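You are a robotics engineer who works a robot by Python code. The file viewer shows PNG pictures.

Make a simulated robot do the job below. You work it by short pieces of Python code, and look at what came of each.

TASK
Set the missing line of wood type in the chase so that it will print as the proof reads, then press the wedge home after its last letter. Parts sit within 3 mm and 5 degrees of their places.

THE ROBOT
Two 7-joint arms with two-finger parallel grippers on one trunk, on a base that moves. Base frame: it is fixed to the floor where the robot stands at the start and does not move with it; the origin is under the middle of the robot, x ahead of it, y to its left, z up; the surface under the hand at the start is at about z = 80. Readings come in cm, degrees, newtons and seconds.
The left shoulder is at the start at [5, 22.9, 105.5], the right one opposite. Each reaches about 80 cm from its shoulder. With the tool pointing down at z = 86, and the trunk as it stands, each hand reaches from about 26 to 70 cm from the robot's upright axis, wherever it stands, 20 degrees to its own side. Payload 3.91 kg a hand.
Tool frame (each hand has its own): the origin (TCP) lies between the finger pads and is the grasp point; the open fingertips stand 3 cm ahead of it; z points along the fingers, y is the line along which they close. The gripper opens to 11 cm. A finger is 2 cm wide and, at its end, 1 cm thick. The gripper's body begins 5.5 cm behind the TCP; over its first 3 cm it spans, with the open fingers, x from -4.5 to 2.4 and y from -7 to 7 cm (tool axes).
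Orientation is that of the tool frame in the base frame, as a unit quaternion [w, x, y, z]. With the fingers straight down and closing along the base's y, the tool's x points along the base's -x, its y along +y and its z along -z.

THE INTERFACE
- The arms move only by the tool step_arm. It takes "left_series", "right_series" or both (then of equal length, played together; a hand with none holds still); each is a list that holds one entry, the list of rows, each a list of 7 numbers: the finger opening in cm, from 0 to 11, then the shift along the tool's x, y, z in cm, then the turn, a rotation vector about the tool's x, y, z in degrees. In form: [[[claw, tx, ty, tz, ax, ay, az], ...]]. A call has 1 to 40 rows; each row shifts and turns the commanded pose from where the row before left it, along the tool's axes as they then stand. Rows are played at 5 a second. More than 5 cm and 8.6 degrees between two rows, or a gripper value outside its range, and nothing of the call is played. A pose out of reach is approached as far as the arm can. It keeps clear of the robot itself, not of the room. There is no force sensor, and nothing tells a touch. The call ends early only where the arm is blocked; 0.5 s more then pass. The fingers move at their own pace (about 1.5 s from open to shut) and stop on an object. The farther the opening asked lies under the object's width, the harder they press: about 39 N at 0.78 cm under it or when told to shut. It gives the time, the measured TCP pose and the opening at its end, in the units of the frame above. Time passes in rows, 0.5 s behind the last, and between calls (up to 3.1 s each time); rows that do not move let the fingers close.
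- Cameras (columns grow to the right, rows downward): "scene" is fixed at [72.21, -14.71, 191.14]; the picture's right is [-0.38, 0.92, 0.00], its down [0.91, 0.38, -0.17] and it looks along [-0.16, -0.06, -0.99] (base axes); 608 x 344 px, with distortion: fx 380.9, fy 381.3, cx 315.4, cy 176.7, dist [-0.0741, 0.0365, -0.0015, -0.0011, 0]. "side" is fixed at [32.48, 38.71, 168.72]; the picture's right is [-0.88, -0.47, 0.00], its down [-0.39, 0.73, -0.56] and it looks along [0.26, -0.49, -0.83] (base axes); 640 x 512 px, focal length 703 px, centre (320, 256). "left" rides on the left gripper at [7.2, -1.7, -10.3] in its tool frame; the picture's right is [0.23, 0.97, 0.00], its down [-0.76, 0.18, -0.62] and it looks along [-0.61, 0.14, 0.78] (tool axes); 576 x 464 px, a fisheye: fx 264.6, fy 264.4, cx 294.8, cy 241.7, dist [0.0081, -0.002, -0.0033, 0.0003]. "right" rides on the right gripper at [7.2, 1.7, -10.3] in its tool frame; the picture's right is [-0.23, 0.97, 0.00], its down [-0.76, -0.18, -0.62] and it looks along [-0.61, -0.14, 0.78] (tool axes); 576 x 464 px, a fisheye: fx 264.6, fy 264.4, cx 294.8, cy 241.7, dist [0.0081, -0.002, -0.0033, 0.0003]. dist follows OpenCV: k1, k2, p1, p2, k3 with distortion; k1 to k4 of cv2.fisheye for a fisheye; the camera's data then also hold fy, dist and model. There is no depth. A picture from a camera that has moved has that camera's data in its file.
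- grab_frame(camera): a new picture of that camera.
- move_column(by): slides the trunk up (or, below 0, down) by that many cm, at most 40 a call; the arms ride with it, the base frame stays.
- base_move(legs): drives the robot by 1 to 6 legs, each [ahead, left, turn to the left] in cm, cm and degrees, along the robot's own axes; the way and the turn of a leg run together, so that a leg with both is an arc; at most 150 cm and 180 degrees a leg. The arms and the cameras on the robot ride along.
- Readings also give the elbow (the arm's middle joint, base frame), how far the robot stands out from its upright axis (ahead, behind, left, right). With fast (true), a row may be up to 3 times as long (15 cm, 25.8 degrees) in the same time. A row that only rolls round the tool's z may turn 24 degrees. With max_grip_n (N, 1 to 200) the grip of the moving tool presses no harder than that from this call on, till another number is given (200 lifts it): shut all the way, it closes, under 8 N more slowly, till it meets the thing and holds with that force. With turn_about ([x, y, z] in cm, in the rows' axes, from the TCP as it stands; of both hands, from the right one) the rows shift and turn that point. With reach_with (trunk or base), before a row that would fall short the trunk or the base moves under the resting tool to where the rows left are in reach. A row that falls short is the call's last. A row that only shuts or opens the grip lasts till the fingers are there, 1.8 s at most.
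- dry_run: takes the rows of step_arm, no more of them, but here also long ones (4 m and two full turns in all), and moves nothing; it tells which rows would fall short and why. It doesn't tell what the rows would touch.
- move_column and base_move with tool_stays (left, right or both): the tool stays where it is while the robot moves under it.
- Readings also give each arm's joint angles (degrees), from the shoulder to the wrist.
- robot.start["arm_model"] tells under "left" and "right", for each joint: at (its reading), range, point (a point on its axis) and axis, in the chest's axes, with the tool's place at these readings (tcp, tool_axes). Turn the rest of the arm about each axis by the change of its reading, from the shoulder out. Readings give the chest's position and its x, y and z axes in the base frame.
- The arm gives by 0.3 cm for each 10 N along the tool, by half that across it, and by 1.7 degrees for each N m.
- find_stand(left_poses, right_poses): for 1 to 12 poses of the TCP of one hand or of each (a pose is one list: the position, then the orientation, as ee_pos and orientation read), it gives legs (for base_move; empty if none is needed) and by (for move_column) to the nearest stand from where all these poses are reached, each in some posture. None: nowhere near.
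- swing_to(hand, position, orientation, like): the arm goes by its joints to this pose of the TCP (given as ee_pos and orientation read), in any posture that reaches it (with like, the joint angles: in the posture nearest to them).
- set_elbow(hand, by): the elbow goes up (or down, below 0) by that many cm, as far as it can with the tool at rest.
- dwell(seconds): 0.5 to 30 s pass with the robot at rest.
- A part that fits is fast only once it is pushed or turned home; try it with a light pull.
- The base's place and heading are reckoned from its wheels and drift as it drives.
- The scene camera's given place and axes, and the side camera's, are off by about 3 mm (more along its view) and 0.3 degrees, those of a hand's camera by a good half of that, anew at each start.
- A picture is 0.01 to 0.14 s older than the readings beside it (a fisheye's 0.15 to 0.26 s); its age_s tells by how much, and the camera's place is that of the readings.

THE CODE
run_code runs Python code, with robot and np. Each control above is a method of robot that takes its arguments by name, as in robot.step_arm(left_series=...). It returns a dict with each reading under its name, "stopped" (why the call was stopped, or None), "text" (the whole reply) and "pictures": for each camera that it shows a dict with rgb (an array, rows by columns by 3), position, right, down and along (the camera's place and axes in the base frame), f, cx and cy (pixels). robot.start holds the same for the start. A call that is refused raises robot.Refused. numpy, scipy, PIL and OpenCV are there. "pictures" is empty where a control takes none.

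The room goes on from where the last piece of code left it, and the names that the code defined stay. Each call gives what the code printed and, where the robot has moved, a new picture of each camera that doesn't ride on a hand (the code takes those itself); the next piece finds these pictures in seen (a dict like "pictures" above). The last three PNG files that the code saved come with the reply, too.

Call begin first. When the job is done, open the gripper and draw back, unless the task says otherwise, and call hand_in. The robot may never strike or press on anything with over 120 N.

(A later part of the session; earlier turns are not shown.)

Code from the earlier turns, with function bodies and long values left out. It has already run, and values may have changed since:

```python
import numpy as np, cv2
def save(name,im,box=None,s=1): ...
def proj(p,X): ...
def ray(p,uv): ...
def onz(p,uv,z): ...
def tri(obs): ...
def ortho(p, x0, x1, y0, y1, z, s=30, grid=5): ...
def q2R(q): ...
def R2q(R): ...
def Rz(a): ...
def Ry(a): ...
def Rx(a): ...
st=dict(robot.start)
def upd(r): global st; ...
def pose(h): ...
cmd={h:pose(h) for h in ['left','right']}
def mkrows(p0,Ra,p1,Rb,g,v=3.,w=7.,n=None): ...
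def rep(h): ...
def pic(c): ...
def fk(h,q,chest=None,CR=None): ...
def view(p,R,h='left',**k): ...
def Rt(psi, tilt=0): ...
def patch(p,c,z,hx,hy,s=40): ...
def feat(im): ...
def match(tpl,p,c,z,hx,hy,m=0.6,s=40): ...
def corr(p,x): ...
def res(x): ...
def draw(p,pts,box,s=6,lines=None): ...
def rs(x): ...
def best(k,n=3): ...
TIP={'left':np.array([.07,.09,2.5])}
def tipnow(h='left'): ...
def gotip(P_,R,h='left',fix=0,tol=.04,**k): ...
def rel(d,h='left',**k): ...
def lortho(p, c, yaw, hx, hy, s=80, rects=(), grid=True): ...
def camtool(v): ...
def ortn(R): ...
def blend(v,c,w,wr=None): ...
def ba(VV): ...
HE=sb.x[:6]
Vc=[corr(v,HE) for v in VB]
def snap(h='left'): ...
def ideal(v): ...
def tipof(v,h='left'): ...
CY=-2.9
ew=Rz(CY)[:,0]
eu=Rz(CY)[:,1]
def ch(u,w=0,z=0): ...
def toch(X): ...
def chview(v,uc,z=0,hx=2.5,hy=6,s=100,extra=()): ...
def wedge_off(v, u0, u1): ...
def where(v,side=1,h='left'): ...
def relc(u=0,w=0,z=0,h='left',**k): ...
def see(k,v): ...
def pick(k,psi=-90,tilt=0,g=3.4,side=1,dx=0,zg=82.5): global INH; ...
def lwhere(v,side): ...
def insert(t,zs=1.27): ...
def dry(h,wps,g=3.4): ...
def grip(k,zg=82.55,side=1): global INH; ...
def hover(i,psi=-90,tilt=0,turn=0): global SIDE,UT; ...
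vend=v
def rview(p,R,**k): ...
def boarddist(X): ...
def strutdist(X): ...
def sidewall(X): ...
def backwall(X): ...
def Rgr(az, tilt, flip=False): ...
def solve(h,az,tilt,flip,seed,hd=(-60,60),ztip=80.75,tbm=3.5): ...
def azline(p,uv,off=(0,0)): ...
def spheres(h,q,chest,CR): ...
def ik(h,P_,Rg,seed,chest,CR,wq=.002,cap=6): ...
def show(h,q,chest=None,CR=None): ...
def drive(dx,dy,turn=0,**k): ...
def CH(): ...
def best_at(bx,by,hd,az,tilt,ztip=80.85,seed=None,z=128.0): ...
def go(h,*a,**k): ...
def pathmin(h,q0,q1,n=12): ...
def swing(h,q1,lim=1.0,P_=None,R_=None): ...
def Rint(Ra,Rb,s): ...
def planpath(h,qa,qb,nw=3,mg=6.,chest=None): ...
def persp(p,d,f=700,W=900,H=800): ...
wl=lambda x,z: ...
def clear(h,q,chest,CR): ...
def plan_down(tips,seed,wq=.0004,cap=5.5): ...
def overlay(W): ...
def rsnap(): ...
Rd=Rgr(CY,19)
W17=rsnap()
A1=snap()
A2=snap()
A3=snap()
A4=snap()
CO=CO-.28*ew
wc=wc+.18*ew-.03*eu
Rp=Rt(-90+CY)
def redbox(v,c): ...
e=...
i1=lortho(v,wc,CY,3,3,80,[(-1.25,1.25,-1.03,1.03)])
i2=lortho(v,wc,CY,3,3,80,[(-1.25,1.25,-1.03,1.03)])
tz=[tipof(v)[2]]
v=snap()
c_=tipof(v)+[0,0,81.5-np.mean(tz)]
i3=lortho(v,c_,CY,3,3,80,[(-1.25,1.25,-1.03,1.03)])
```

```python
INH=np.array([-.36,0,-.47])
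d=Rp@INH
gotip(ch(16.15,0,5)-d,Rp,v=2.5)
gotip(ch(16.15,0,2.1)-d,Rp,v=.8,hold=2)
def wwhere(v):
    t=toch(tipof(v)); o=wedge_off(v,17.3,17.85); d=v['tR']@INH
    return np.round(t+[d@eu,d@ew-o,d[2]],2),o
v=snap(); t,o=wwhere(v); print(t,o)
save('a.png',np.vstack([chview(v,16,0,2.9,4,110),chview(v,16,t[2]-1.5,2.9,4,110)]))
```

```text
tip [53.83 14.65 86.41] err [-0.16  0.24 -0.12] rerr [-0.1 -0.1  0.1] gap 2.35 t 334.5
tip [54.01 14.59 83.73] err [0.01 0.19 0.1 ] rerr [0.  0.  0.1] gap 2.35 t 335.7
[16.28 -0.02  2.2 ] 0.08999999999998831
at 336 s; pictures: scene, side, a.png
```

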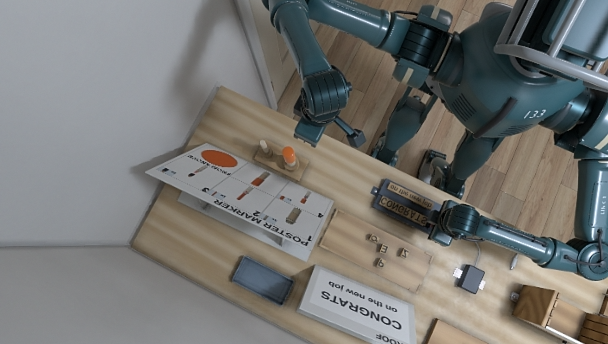

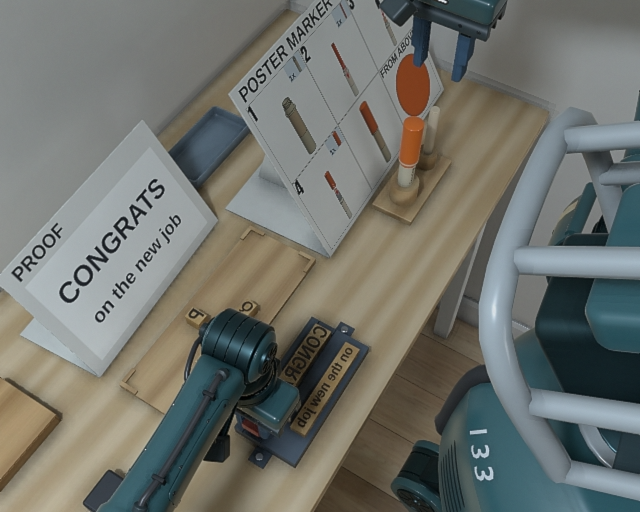

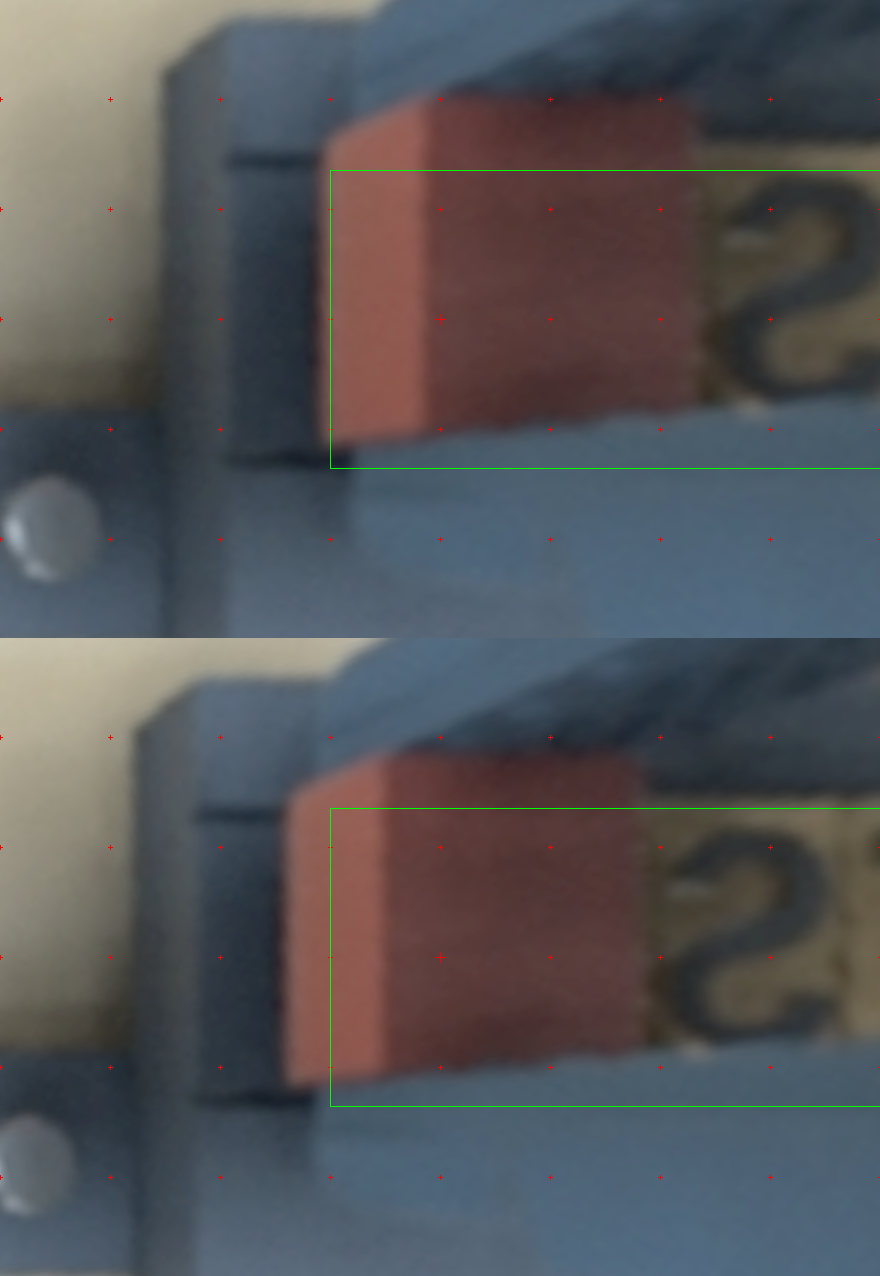

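```python
relc(-.3,-.04,-.35,v=.2,hold=1)
relc(-.3,0,0,v=.1,hold=2)
v=snap(); t,o=wwhere(v); print(t,o)
save('a.png',np.vstack([chview(v,16,0,2.9,4,110),chview(v,16,t[2]-1.5,2.9,4,110)]))
```

```text
tip [54.06 14.16 83.44] gap 2.35 t 336.6
tip [53.93 13.98 83.55] gap 2.35 t 337.7
[15.67 -0.06  1.93] 0.049999999999989164
at 338 s; pictures: scene, side, a.png
```

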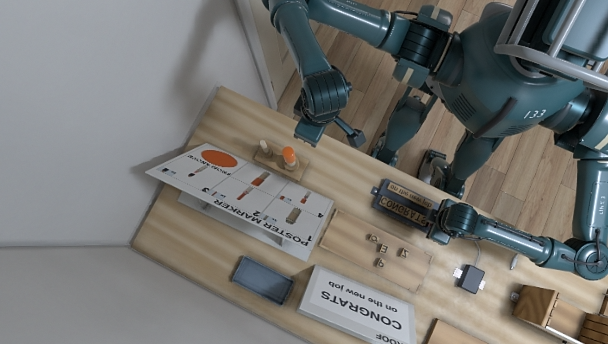

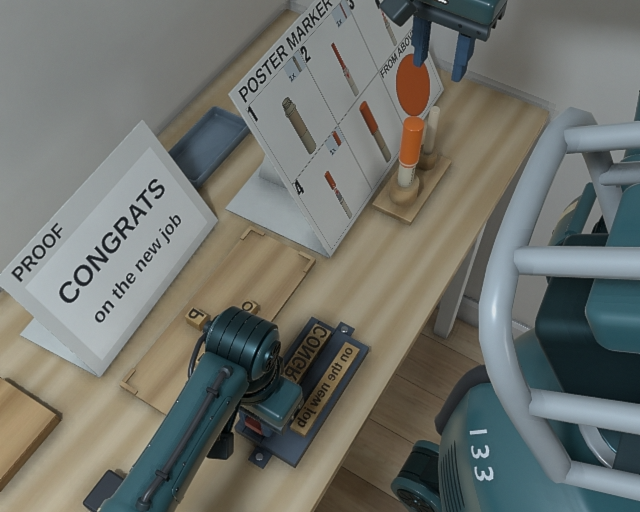

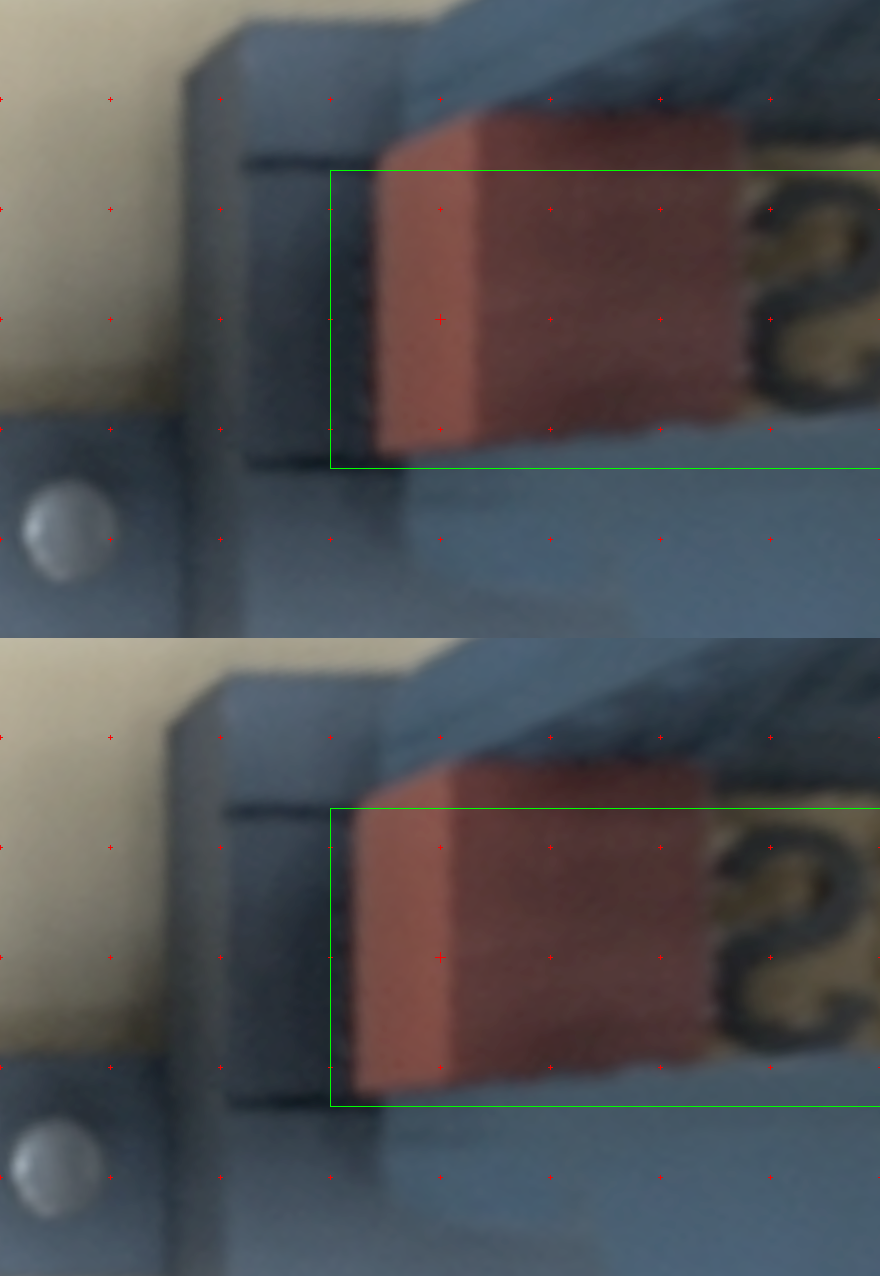

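```python
relc(-.15,0,-.15,hold=3)
v=snap(); t,o=wwhere(v); print(t,o)
save('a.png',np.vstack([chview(v,16,0,2.9,4,110),chview(v,16,t[2]-1.5,2.9,4,110)]))
```

```text
tip [53.83 13.87 83.34] gap 2.35 t 338.6
[15.55 -0.15  1.76] 0.03999999999998938
at 339 s; pictures: scene, side, a.png
```

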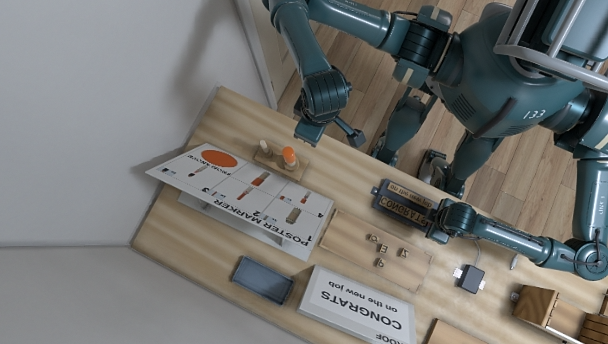

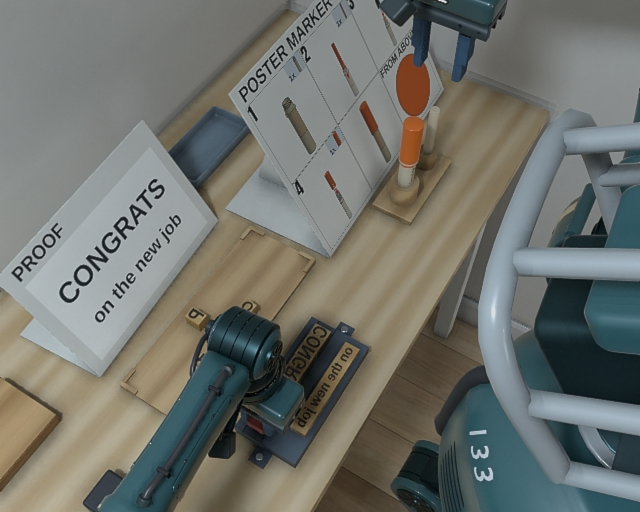

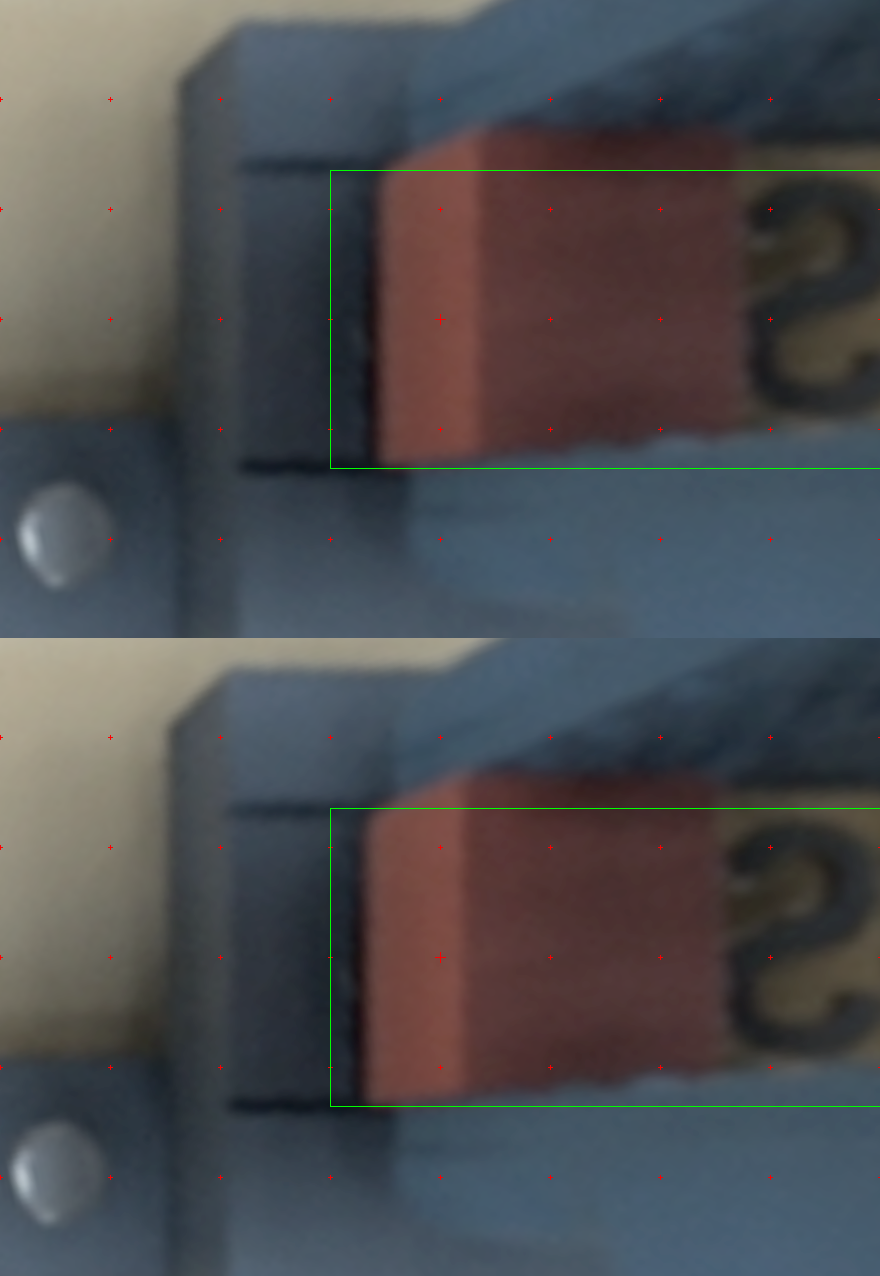

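```python
relc(0,.04,-.55,v=.15,hold=2)
v=snap(); t,o=wwhere(v); print(t,o); i1=chview(v,16,0,2.9,4,110)
if t[2]<1.45:
    relc(.03,0,-.45,v=.15,hold=2)
    v=snap(); t,o=wwhere(v); print(t,o)
save('a.png',np.vstack([i1,chview(v,16,0,2.9,4,110)]))
```

```text
tip [53.94 13.76 82.83] gap 2.35 t 339.9
[15.47  0.    1.25] -9.769962616701378e-15
tip [54.07 13.76 82.62] gap 2.35 t 341.3
[15.49  0.03  0.94] 0.049999999999989164
at 341 s; pictures: scene, side, a.png
```

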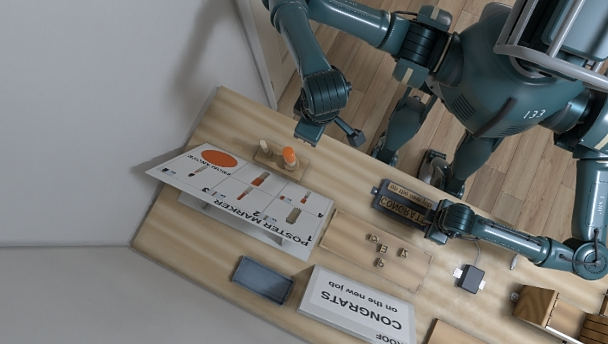

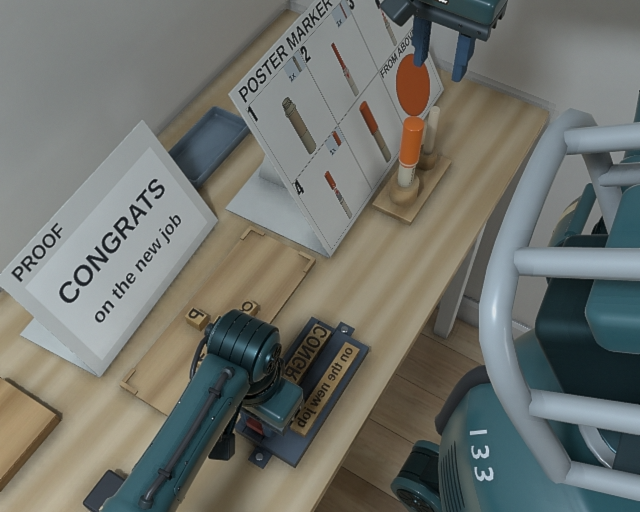

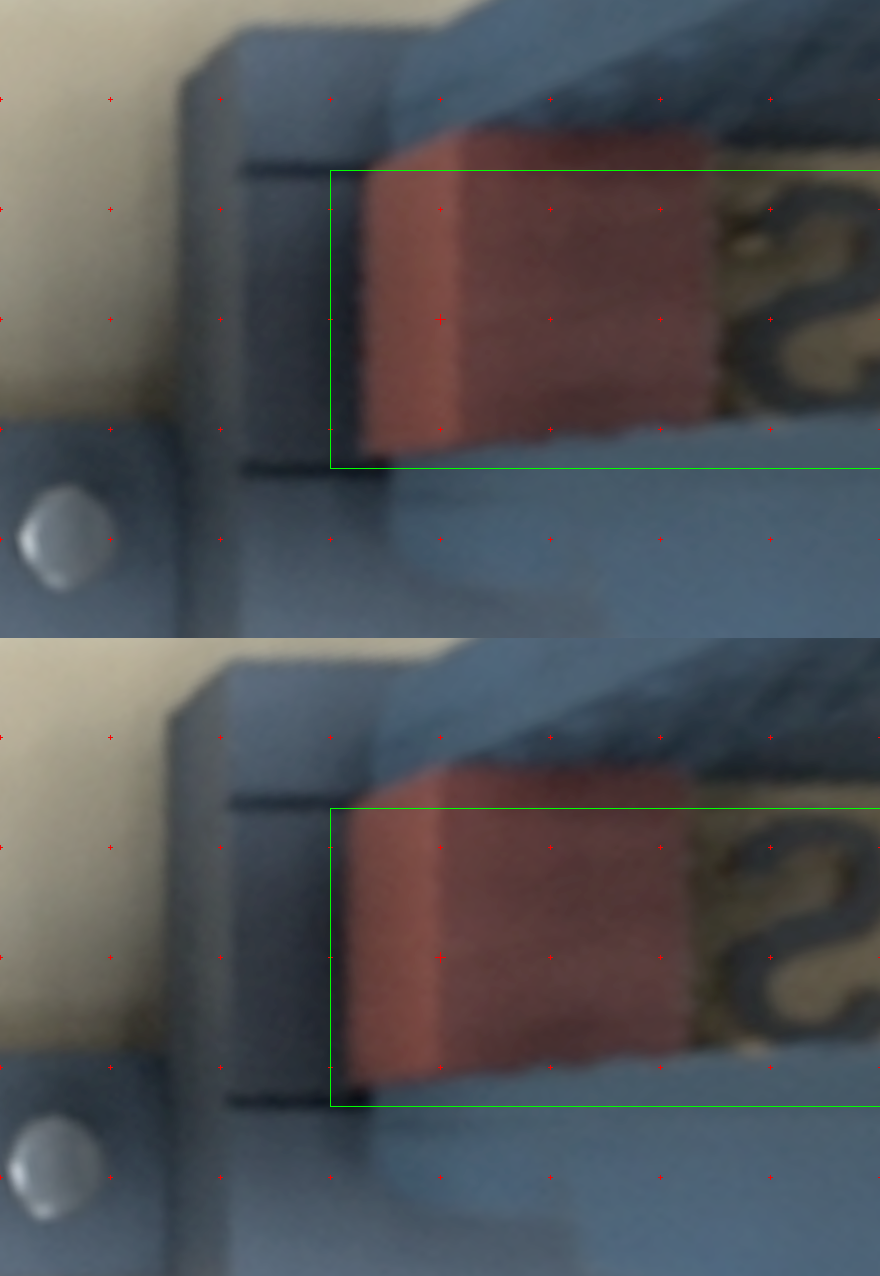

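```python
relc(.05,-.1,0,hold=3)
v=snap(); t,o=wwhere(v); print(t,o, toch(v['position'])); i1=chview(v,16,0,2.9,4,110)
save('a.png',i1)
save('b.png',pic('side'),(215,385,305,475),9)
```

```text
tip [53.98 13.83 82.44] gap 2.35 t 342.2
[15.46  0.02  0.83] 0.009999999999990017 [23.2  -1.66 13.23]
at 342 s; pictures: scene, side, a.png, b.png
```

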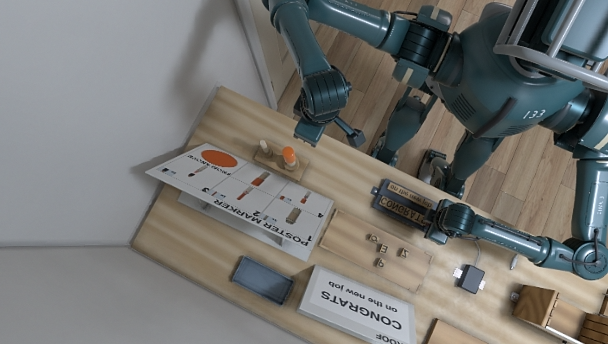

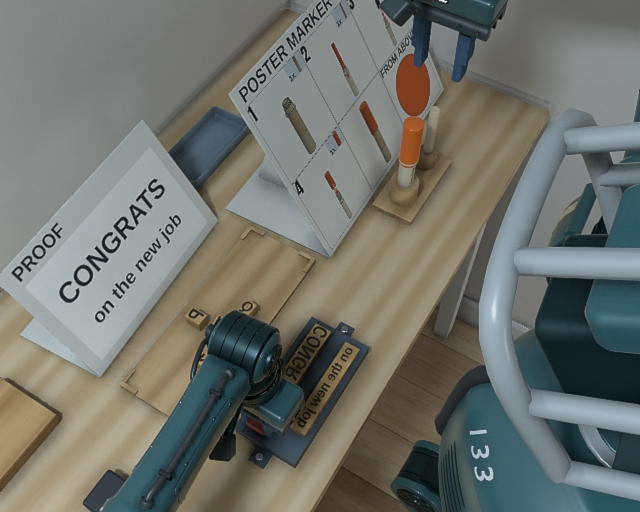

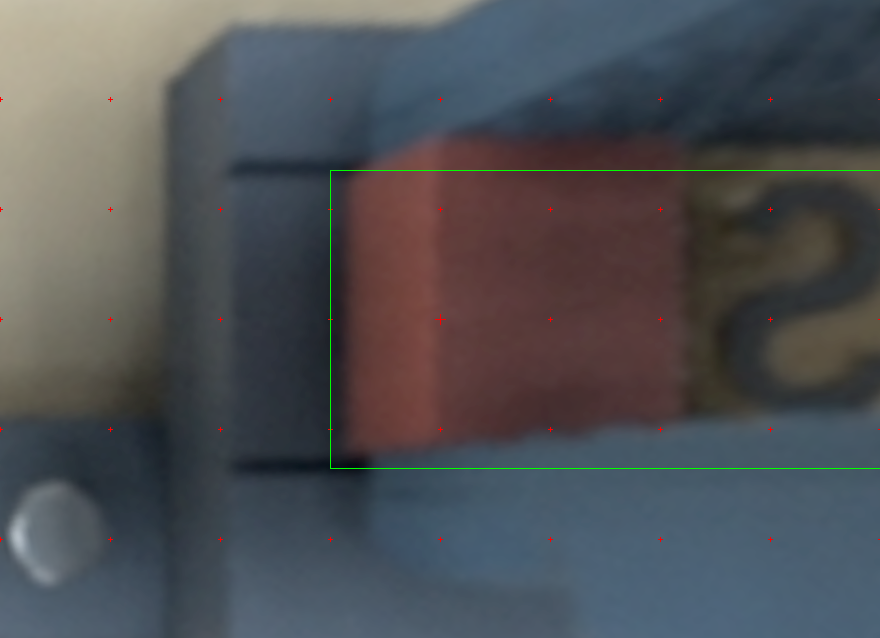

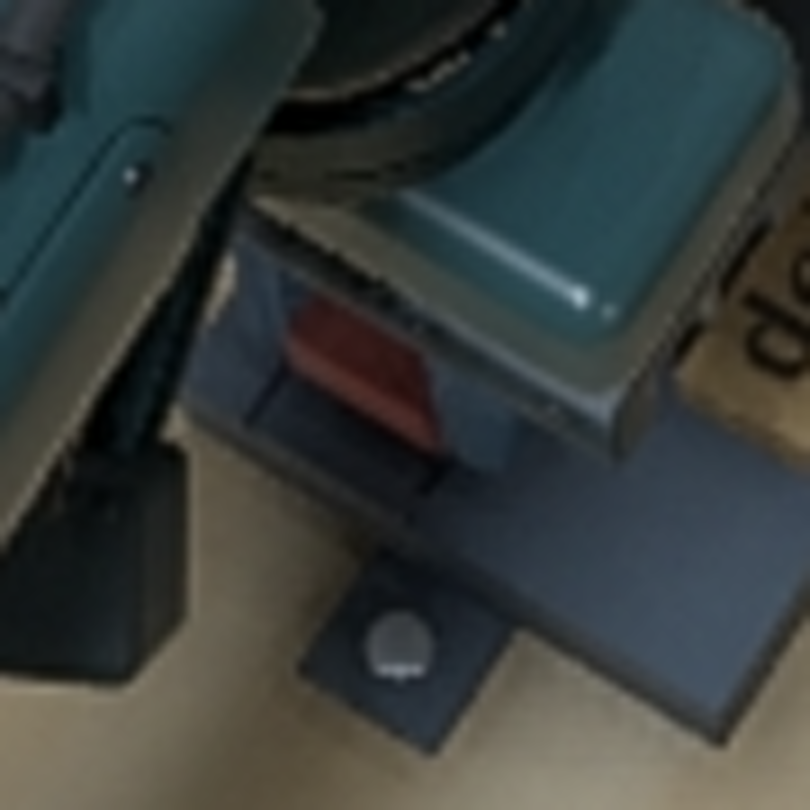

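```python
relc(0,0,.05,hold=0)
go('left',g=3.3,hold=4)
relc(0,0,3.5,v=1,hold=2); B1=snap()
gotip(ch(9,1.6,4.5),Rp,hold=2); B2=snap()
print(toch(B1['position']),toch(B2['position']))
save('a.png',np.vstack([chview(v,15.5,0,2.2,4,130) for v in (B1,B2)]))
```

```text
tip [53.96 13.82 82.43] gap 2.35 t 342.6
left t 344.0 pos [53.9  13.84 84.95] err [0.09 0.12 0.22] rerr [-0.1  0.2 -0. ] gap 3.35 stop None
tip [53.89 13.9  85.97] gap 3.35 t 345.3
tip [55.2   6.97 86.8 ] err [-0.01  0.15  0.3 ] rerr [ 0.   0.2 -0. ] gap 3.35 t 346.5
[23.36 -1.79 16.84] [16.5   0.   17.63]
at 346 s; pictures: scene, side, a.png
```

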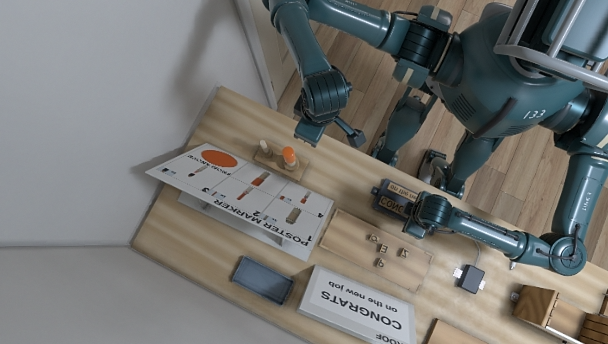

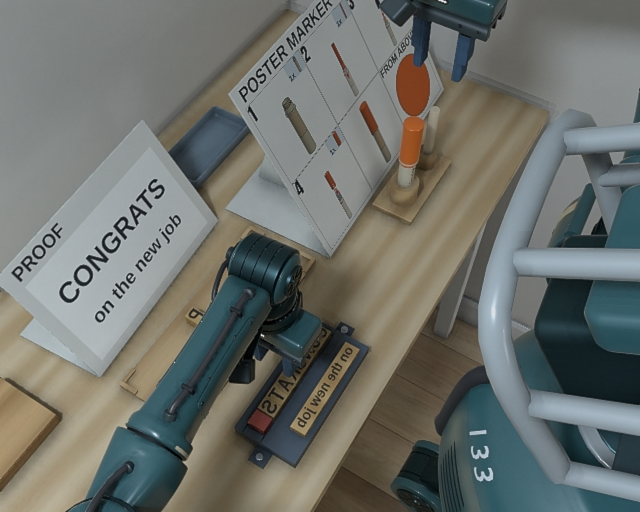

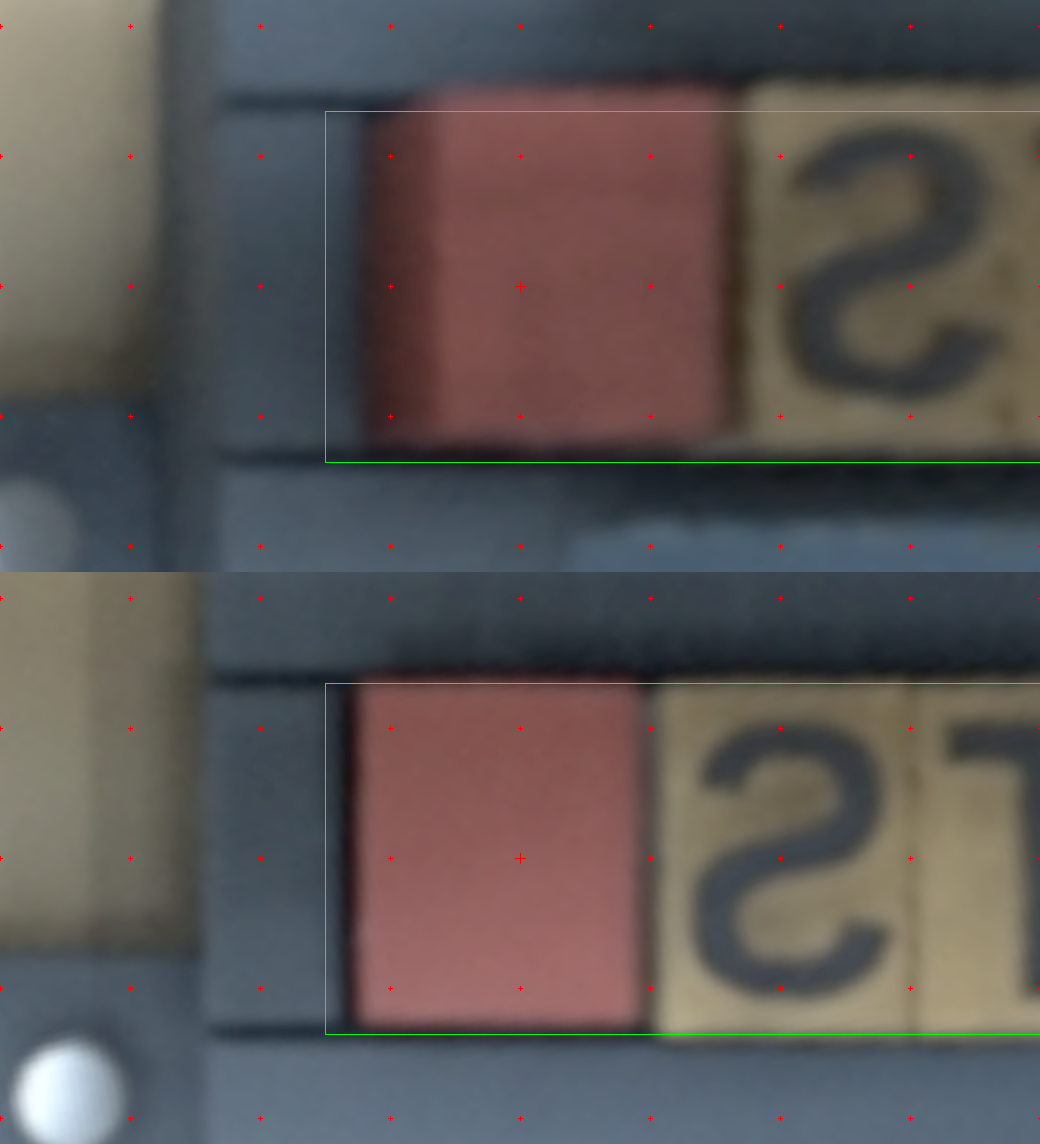

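```python
gotip(ch(15.85,0,4),Rp,g=0,hold=6,max_grip_n=20)
gotip(ch(15.85,0,1.8),Rp,v=.8,hold=2)
v=snap(); print(toch(tipof(v)),wedge_off(v,17.3,17.8)); ims=[chview(v,16,1.2,2.6,3,100)]
save('a.png',ims[0])
```

```text
tip [54.05 13.82 86.15] err [0.09 0.08 0.15] rerr [ 0.2 -0.1  0.1] gap 0.0 t 348.3
tip [53.93 13.91 83.98] err [-0.03  0.17  0.18] rerr [ 0.1 -0.1  0.1] gap 0.0 t 349.4
[15.98 -0.    1.95] -0.010000000000009557
at 349 s; pictures: scene, side, a.png
```

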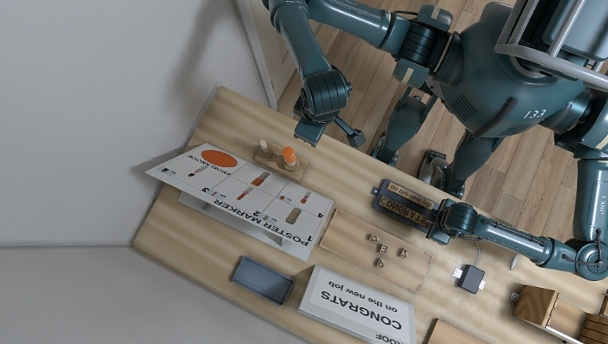

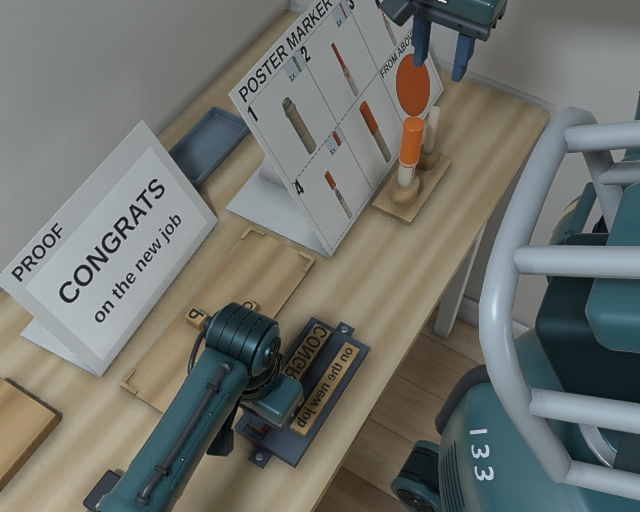

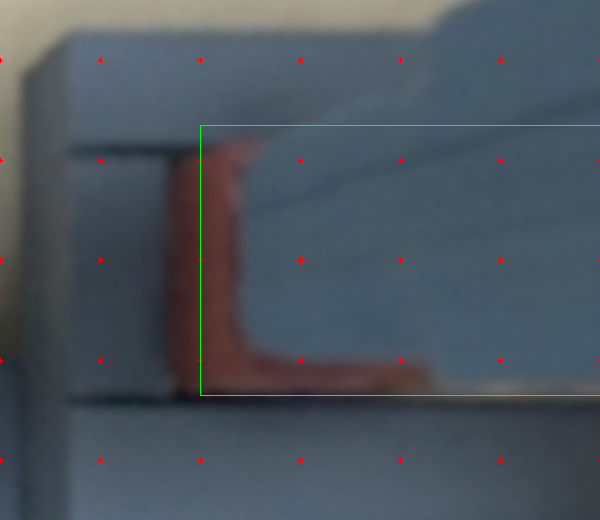

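```python
ims=[]
def cz(): return toch(cmd['left'][0]+cmd['left'][1]@TIP['left'])[2]
relc(-.05,0,-.6,v=.2,hold=1)
for i in range(6):
    q=pic('left'); q['tp'],q['tR']=pose('left'); v=corr(blend(q,cmd['left'],(.5,.5,0)),HE)
    print('cmd z',cz(),'meas',toch(tipof(v)),st['stopped'])
    ims.append(lortho(v,ch(16.3,0,0),CY,2.9,2.2,90,grid=False))
    if i<5: relc(0,0,-.3,v=.15,hold=2)
save('a.png',np.vstack([np.hstack(ims[:3]),np.hstack(ims[3:])]))
```

```text
tip [54.02 14.   83.38] gap 0.0 t 350.6
cmd z 1.2 meas [16.07  0.08  1.35] None
tip [54.08 13.85 83.33] gap 0.0 t 351.5
cmd z 0.9 meas [15.98  0.05  1.29] None
tip [54.08 13.85 83.33] gap 0.0 t 352.4
cmd z 0.6 meas [15.98  0.06  1.29] None
tip [54.09 13.86 83.33] gap 0.0 t 353.3
cmd z 0.3 meas [15.98  0.06  1.29] None
tip [54.08 13.85 83.32] gap 0.0 t 354.2
cmd z 0.0 meas [15.96  0.09  1.26] None
tip [54.08 13.85 83.32] gap 0.0 t 355.1
cmd z -0.3 meas [15.96  0.09  1.25] None
at 355 s; pictures: scene, side, a.png
```

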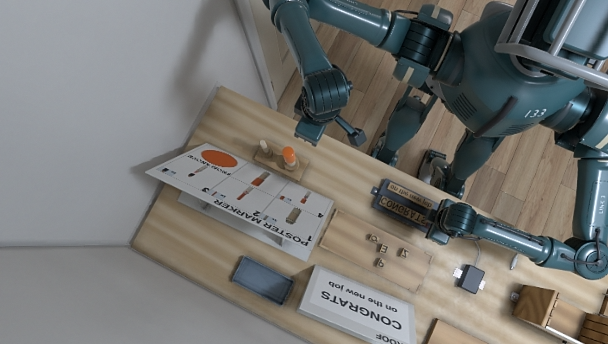

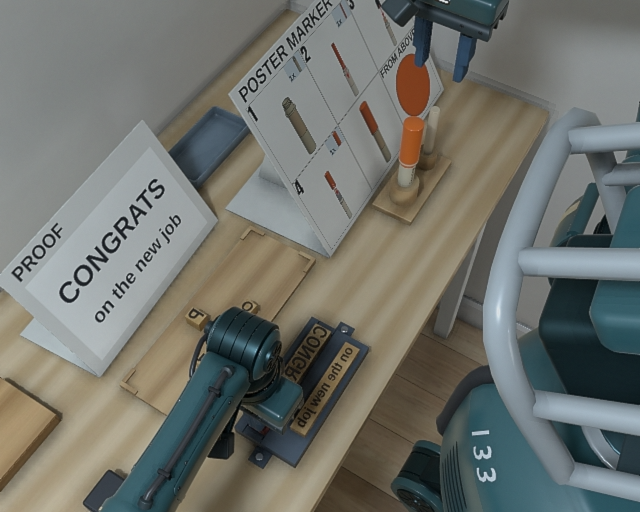

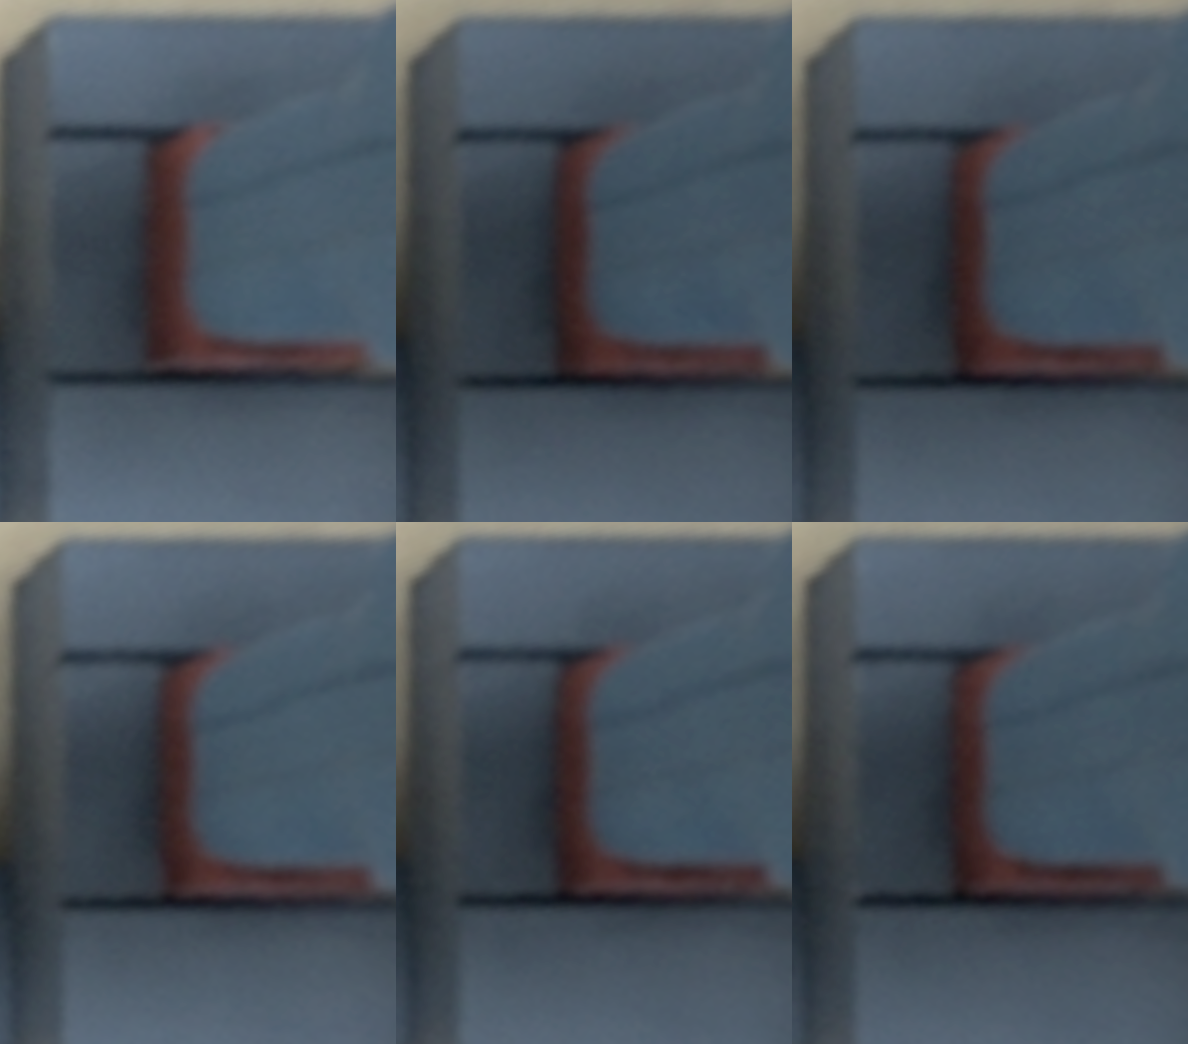

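```python
print(st['text']); s_press=dict(st)
relc(0,0,1.8,v=.3,hold=2); print(st['text'])
relc(0,0,2.5,g=3.3,v=1,hold=6); B1=snap()
gotip(ch(9,1.6,4.5),Rp,hold=2); B2=snap()
print(toch(B1['position']),toch(B2['position']))
save('a.png',np.vstack([chview(v,15.5,0,2.2,4,130) for v in (B1,B2)]))
```

```text
time: 355.1
left_ee_pos: [54.02, 13.83, 85.87]
left_orientation: [0.001, 0.725, 0.689, 0.002]
left_finger_gap: 0.0
left_joint angles: [77.3, 21.6, -88.8, 109.2, 77.5, -90.6, -5.1]
left_elbow: [50.58, 43.48, 104.54]
right_ee_pos: [49.78, -23.92, 115.98]
right_orientation: [0.033, 0.726, 0.686, -0.032]
right_finger_gap: 3.88
right_joint angles: [153.1, 67.8, -118.3, 110.0, -62.2, 115.1, -46.3]
right_elbow: [28.5, -39.6, 122.77]
left joints allow a turn about the tool's z of: [170.0, -190.0]
trunk travel left (down, up): [-33.3, 17.0]
robot x, y, heading: [17.15, 11.27, -0.3]
stands out: [42.8, 29.5, 37.7, 57.8]
chest position: [16.72, 11.53, 111.32]
chest axes: [[1.0, -0.006, 0.002], [0.006, 1.0, -0.0003], [-0.002, 0.0003, 1.0]]
tip [54.04 13.84 83.68] gap 0.0 t 356.8
time: 356.8
left_ee_pos: [53.99, 13.82, 86.23]
left_orientation: [0.0, 0.725, 0.689, 0.001]
left_finger_gap: 0.0
left_joint angles: [77.7, 21.6, -88.4, 109.5, 78.2, -91.2, -4.7]
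left_elbow: [50.73, 43.74, 105.15]
right_ee_pos: [50.04, -23.99, 115.92]
right_orientation: [0.032, 0.726, 0.686, -0.033]
right_finger_gap: 3.88
right_joint angles: [153.1, 67.7, -118.2, 109.9, -62.2, 115.2, -46.3]
right_elbow: [28.16, -39.42, 122.88]
left joints allow a turn about the tool's z of: [160.0, -180.0]
trunk travel left (down, up): [-33.3, 17.0]
robot x, y, heading: [17.15, 11.27, -0.3]
stands out: [42.8, 29.5, 37.7, 57.8]
chest position: [16.9, 11.51, 111.4]
chest axes: [[1.0, -0.0061, 0.0], [0.0061, 1.0, -0.0001], [0.0, 0.0001, 1.0]]
tip [53.98 13.8  86.12] gap 3.3 t 358.7
tip [55.27  7.08 86.75] err [0.05 0.26 0.25] rerr [ 0.2  0.1 -0. ] gap 3.3 t 359.8
[23.22 -1.63 16.98] [16.47  0.   17.63]
at 360 s; pictures: scene, side, a.png
```

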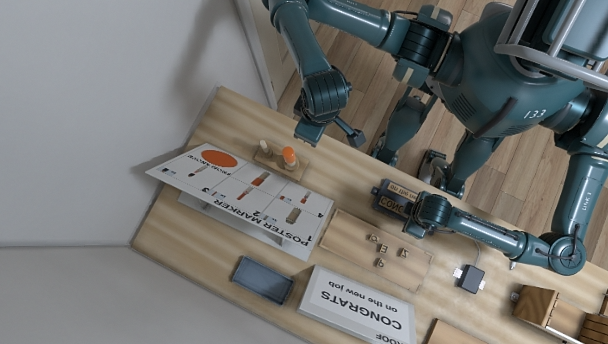

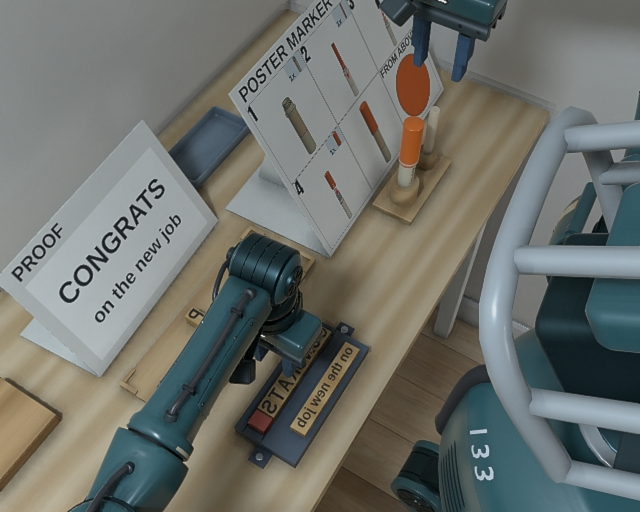

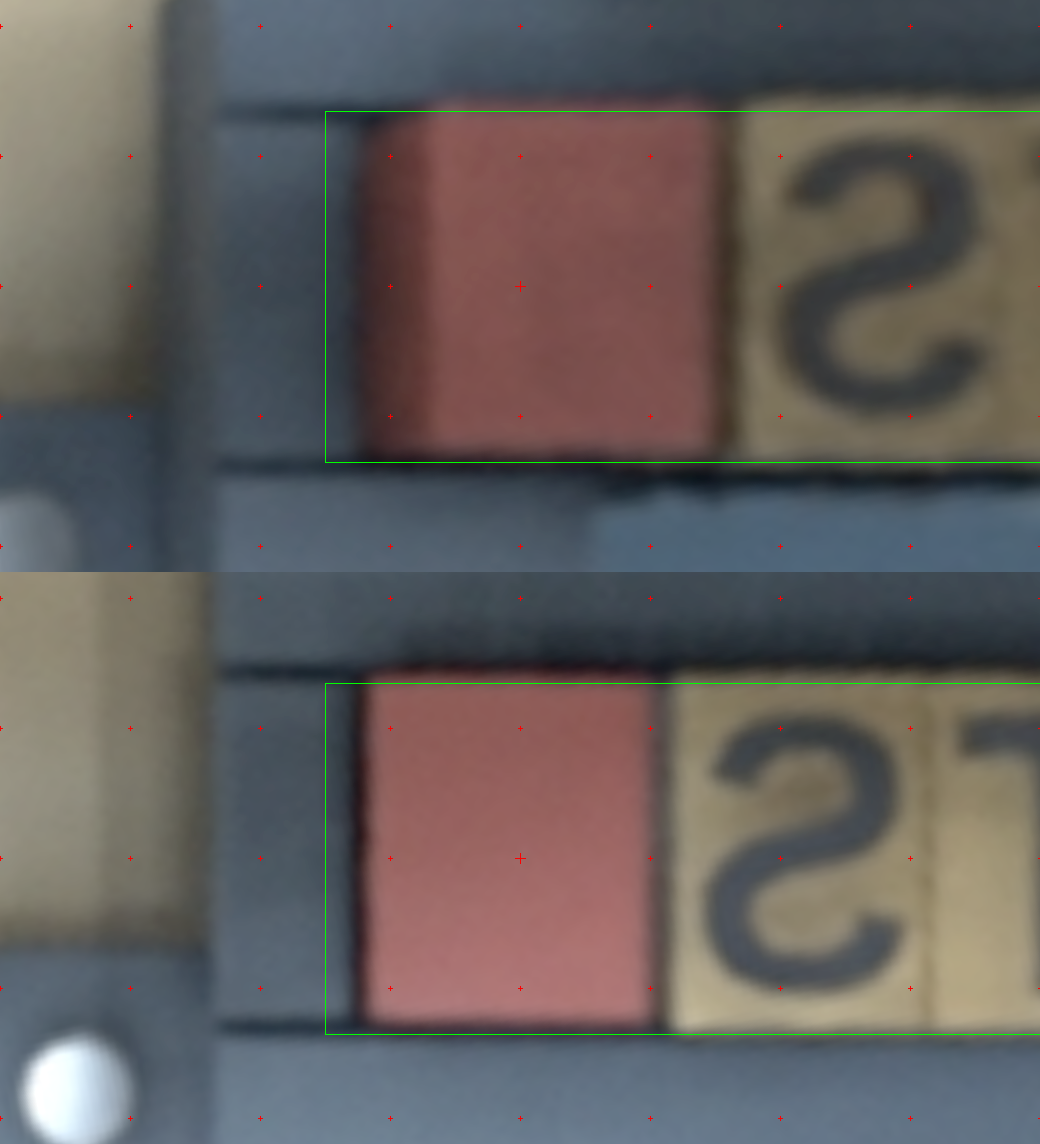

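```python
gotip(ch(15.8,0,4),Rp,g=3.4)
gotip(ch(15.8,0,1.6),Rp,v=1,hold=2)
v=snap(); t=toch(tipof(v)); o=wedge_off(v,17.3,17.8); print(t,o)
relc(15.95-t[0],-(t[1]-o)*.7,.42-t[2],v=.4,hold=2)
go('left',g=1.9,hold=5,max_grip_n=10)
ims=[]
def look():
    q=pic('left'); q['tp'],q['tR']=pose('left'); v=corr(blend(q,cmd['left'],(.5,.5,0)),HE)
    print('cmd z',cz(),'meas',toch(tipof(v)),st['stopped'],st['left_finger_gap'])
    ims.append(lortho(v,ch(15.7,0,0),CY,2.9,2.8,80,grid=False))
look()
for i in range(2):
    relc(0,0,.17,hold=3); look()
save('a.png',np.hstack(ims))
```

```text
tip [53.85 13.8  86.11] err [-0.11  0.1   0.11] rerr [-0.3 -0.4  0.1] gap 3.38 t 360.9
tip [53.96 13.76 83.82] err [0.   0.06 0.22] rerr [-0.2 -0.2  0.1] gap 3.38 t 362.0
[15.92  0.04  1.78] 0.12999999999998746
tip [54.09 13.97 82.29] gap 3.38 t 363.3
left t 365.5 pos [54.04 13.98 84.84] err [0.07 0.28 0.05] rerr [-0.3 -0.2  0.1] gap 2.37 stop None
cmd z 0.24 meas [16.13  0.12  0.29] None 2.37
tip [54.05 14.05 82.41] gap 2.37 t 366.4
cmd z 0.41 meas [16.13  0.08  0.49] None 2.37
tip [54.09 13.9  82.8 ] gap 2.37 t 367.3
cmd z 0.58 meas [15.98  0.05  0.77] None 2.37
at 367 s; pictures: scene, side, a.png
```

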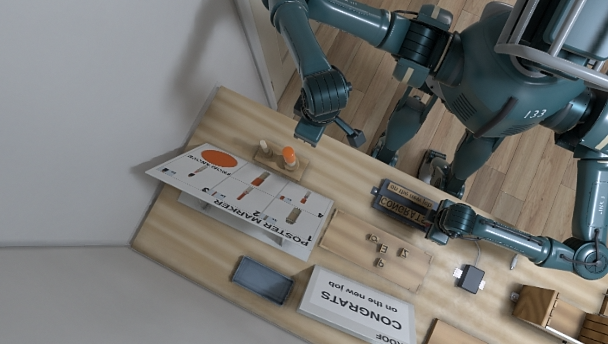

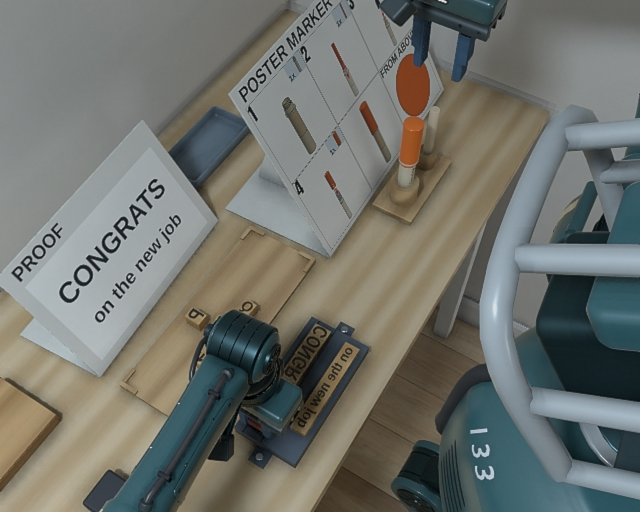

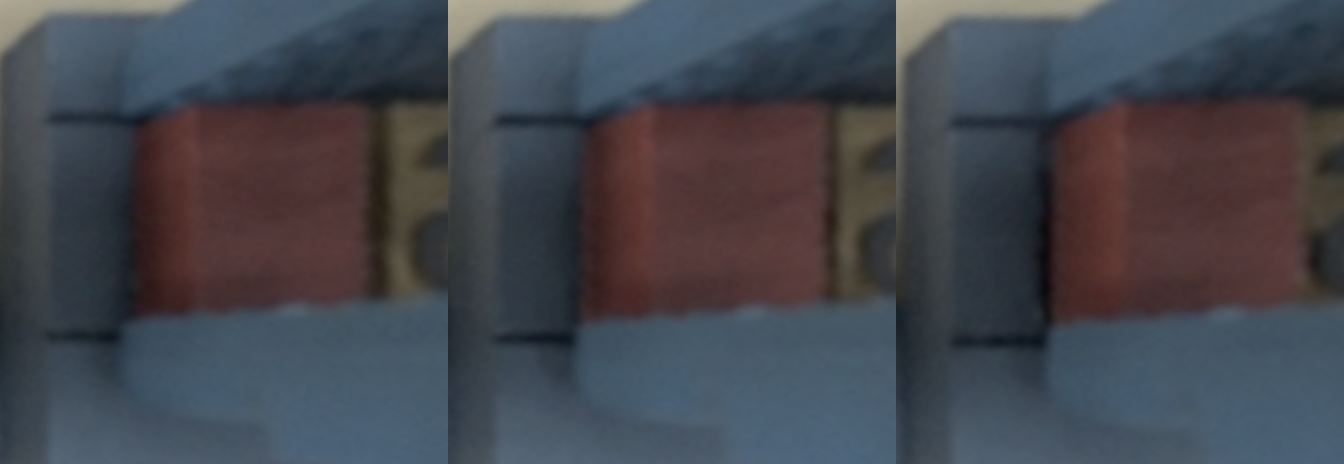

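```python
for s_ in (s_press,st):
    _,t_,R_=fk('left',s_['left_joint angles'],np.array(s_['chest position']),np.array(s_['chest axes']).T); print(np.round(t_,2),s_['left_ee_pos'])
def enh(im):
    im=im.astype(np.float32); g=im.mean(-1,keepdims=True); lo,hi=np.percentile(g,2),np.percentile(g,70)
    return np.clip((im-lo)/(hi-lo)*200,0,255).astype(np.uint8)
save('a.png',np.vstack([np.hstack([enh(lortho(vv,ch(15.6,0,-.4),CY,2,2.6,120,grid=False)) for vv in pr]) for pr in ((vend,A1),(Vc[8],Vc[9]))]))
```

```text
[54.   13.88 85.82] [54.02, 13.83, 85.87]
[54.   13.81 85.3 ] [54.03, 13.89, 85.35]
at 367 s; pictures: a.png
```

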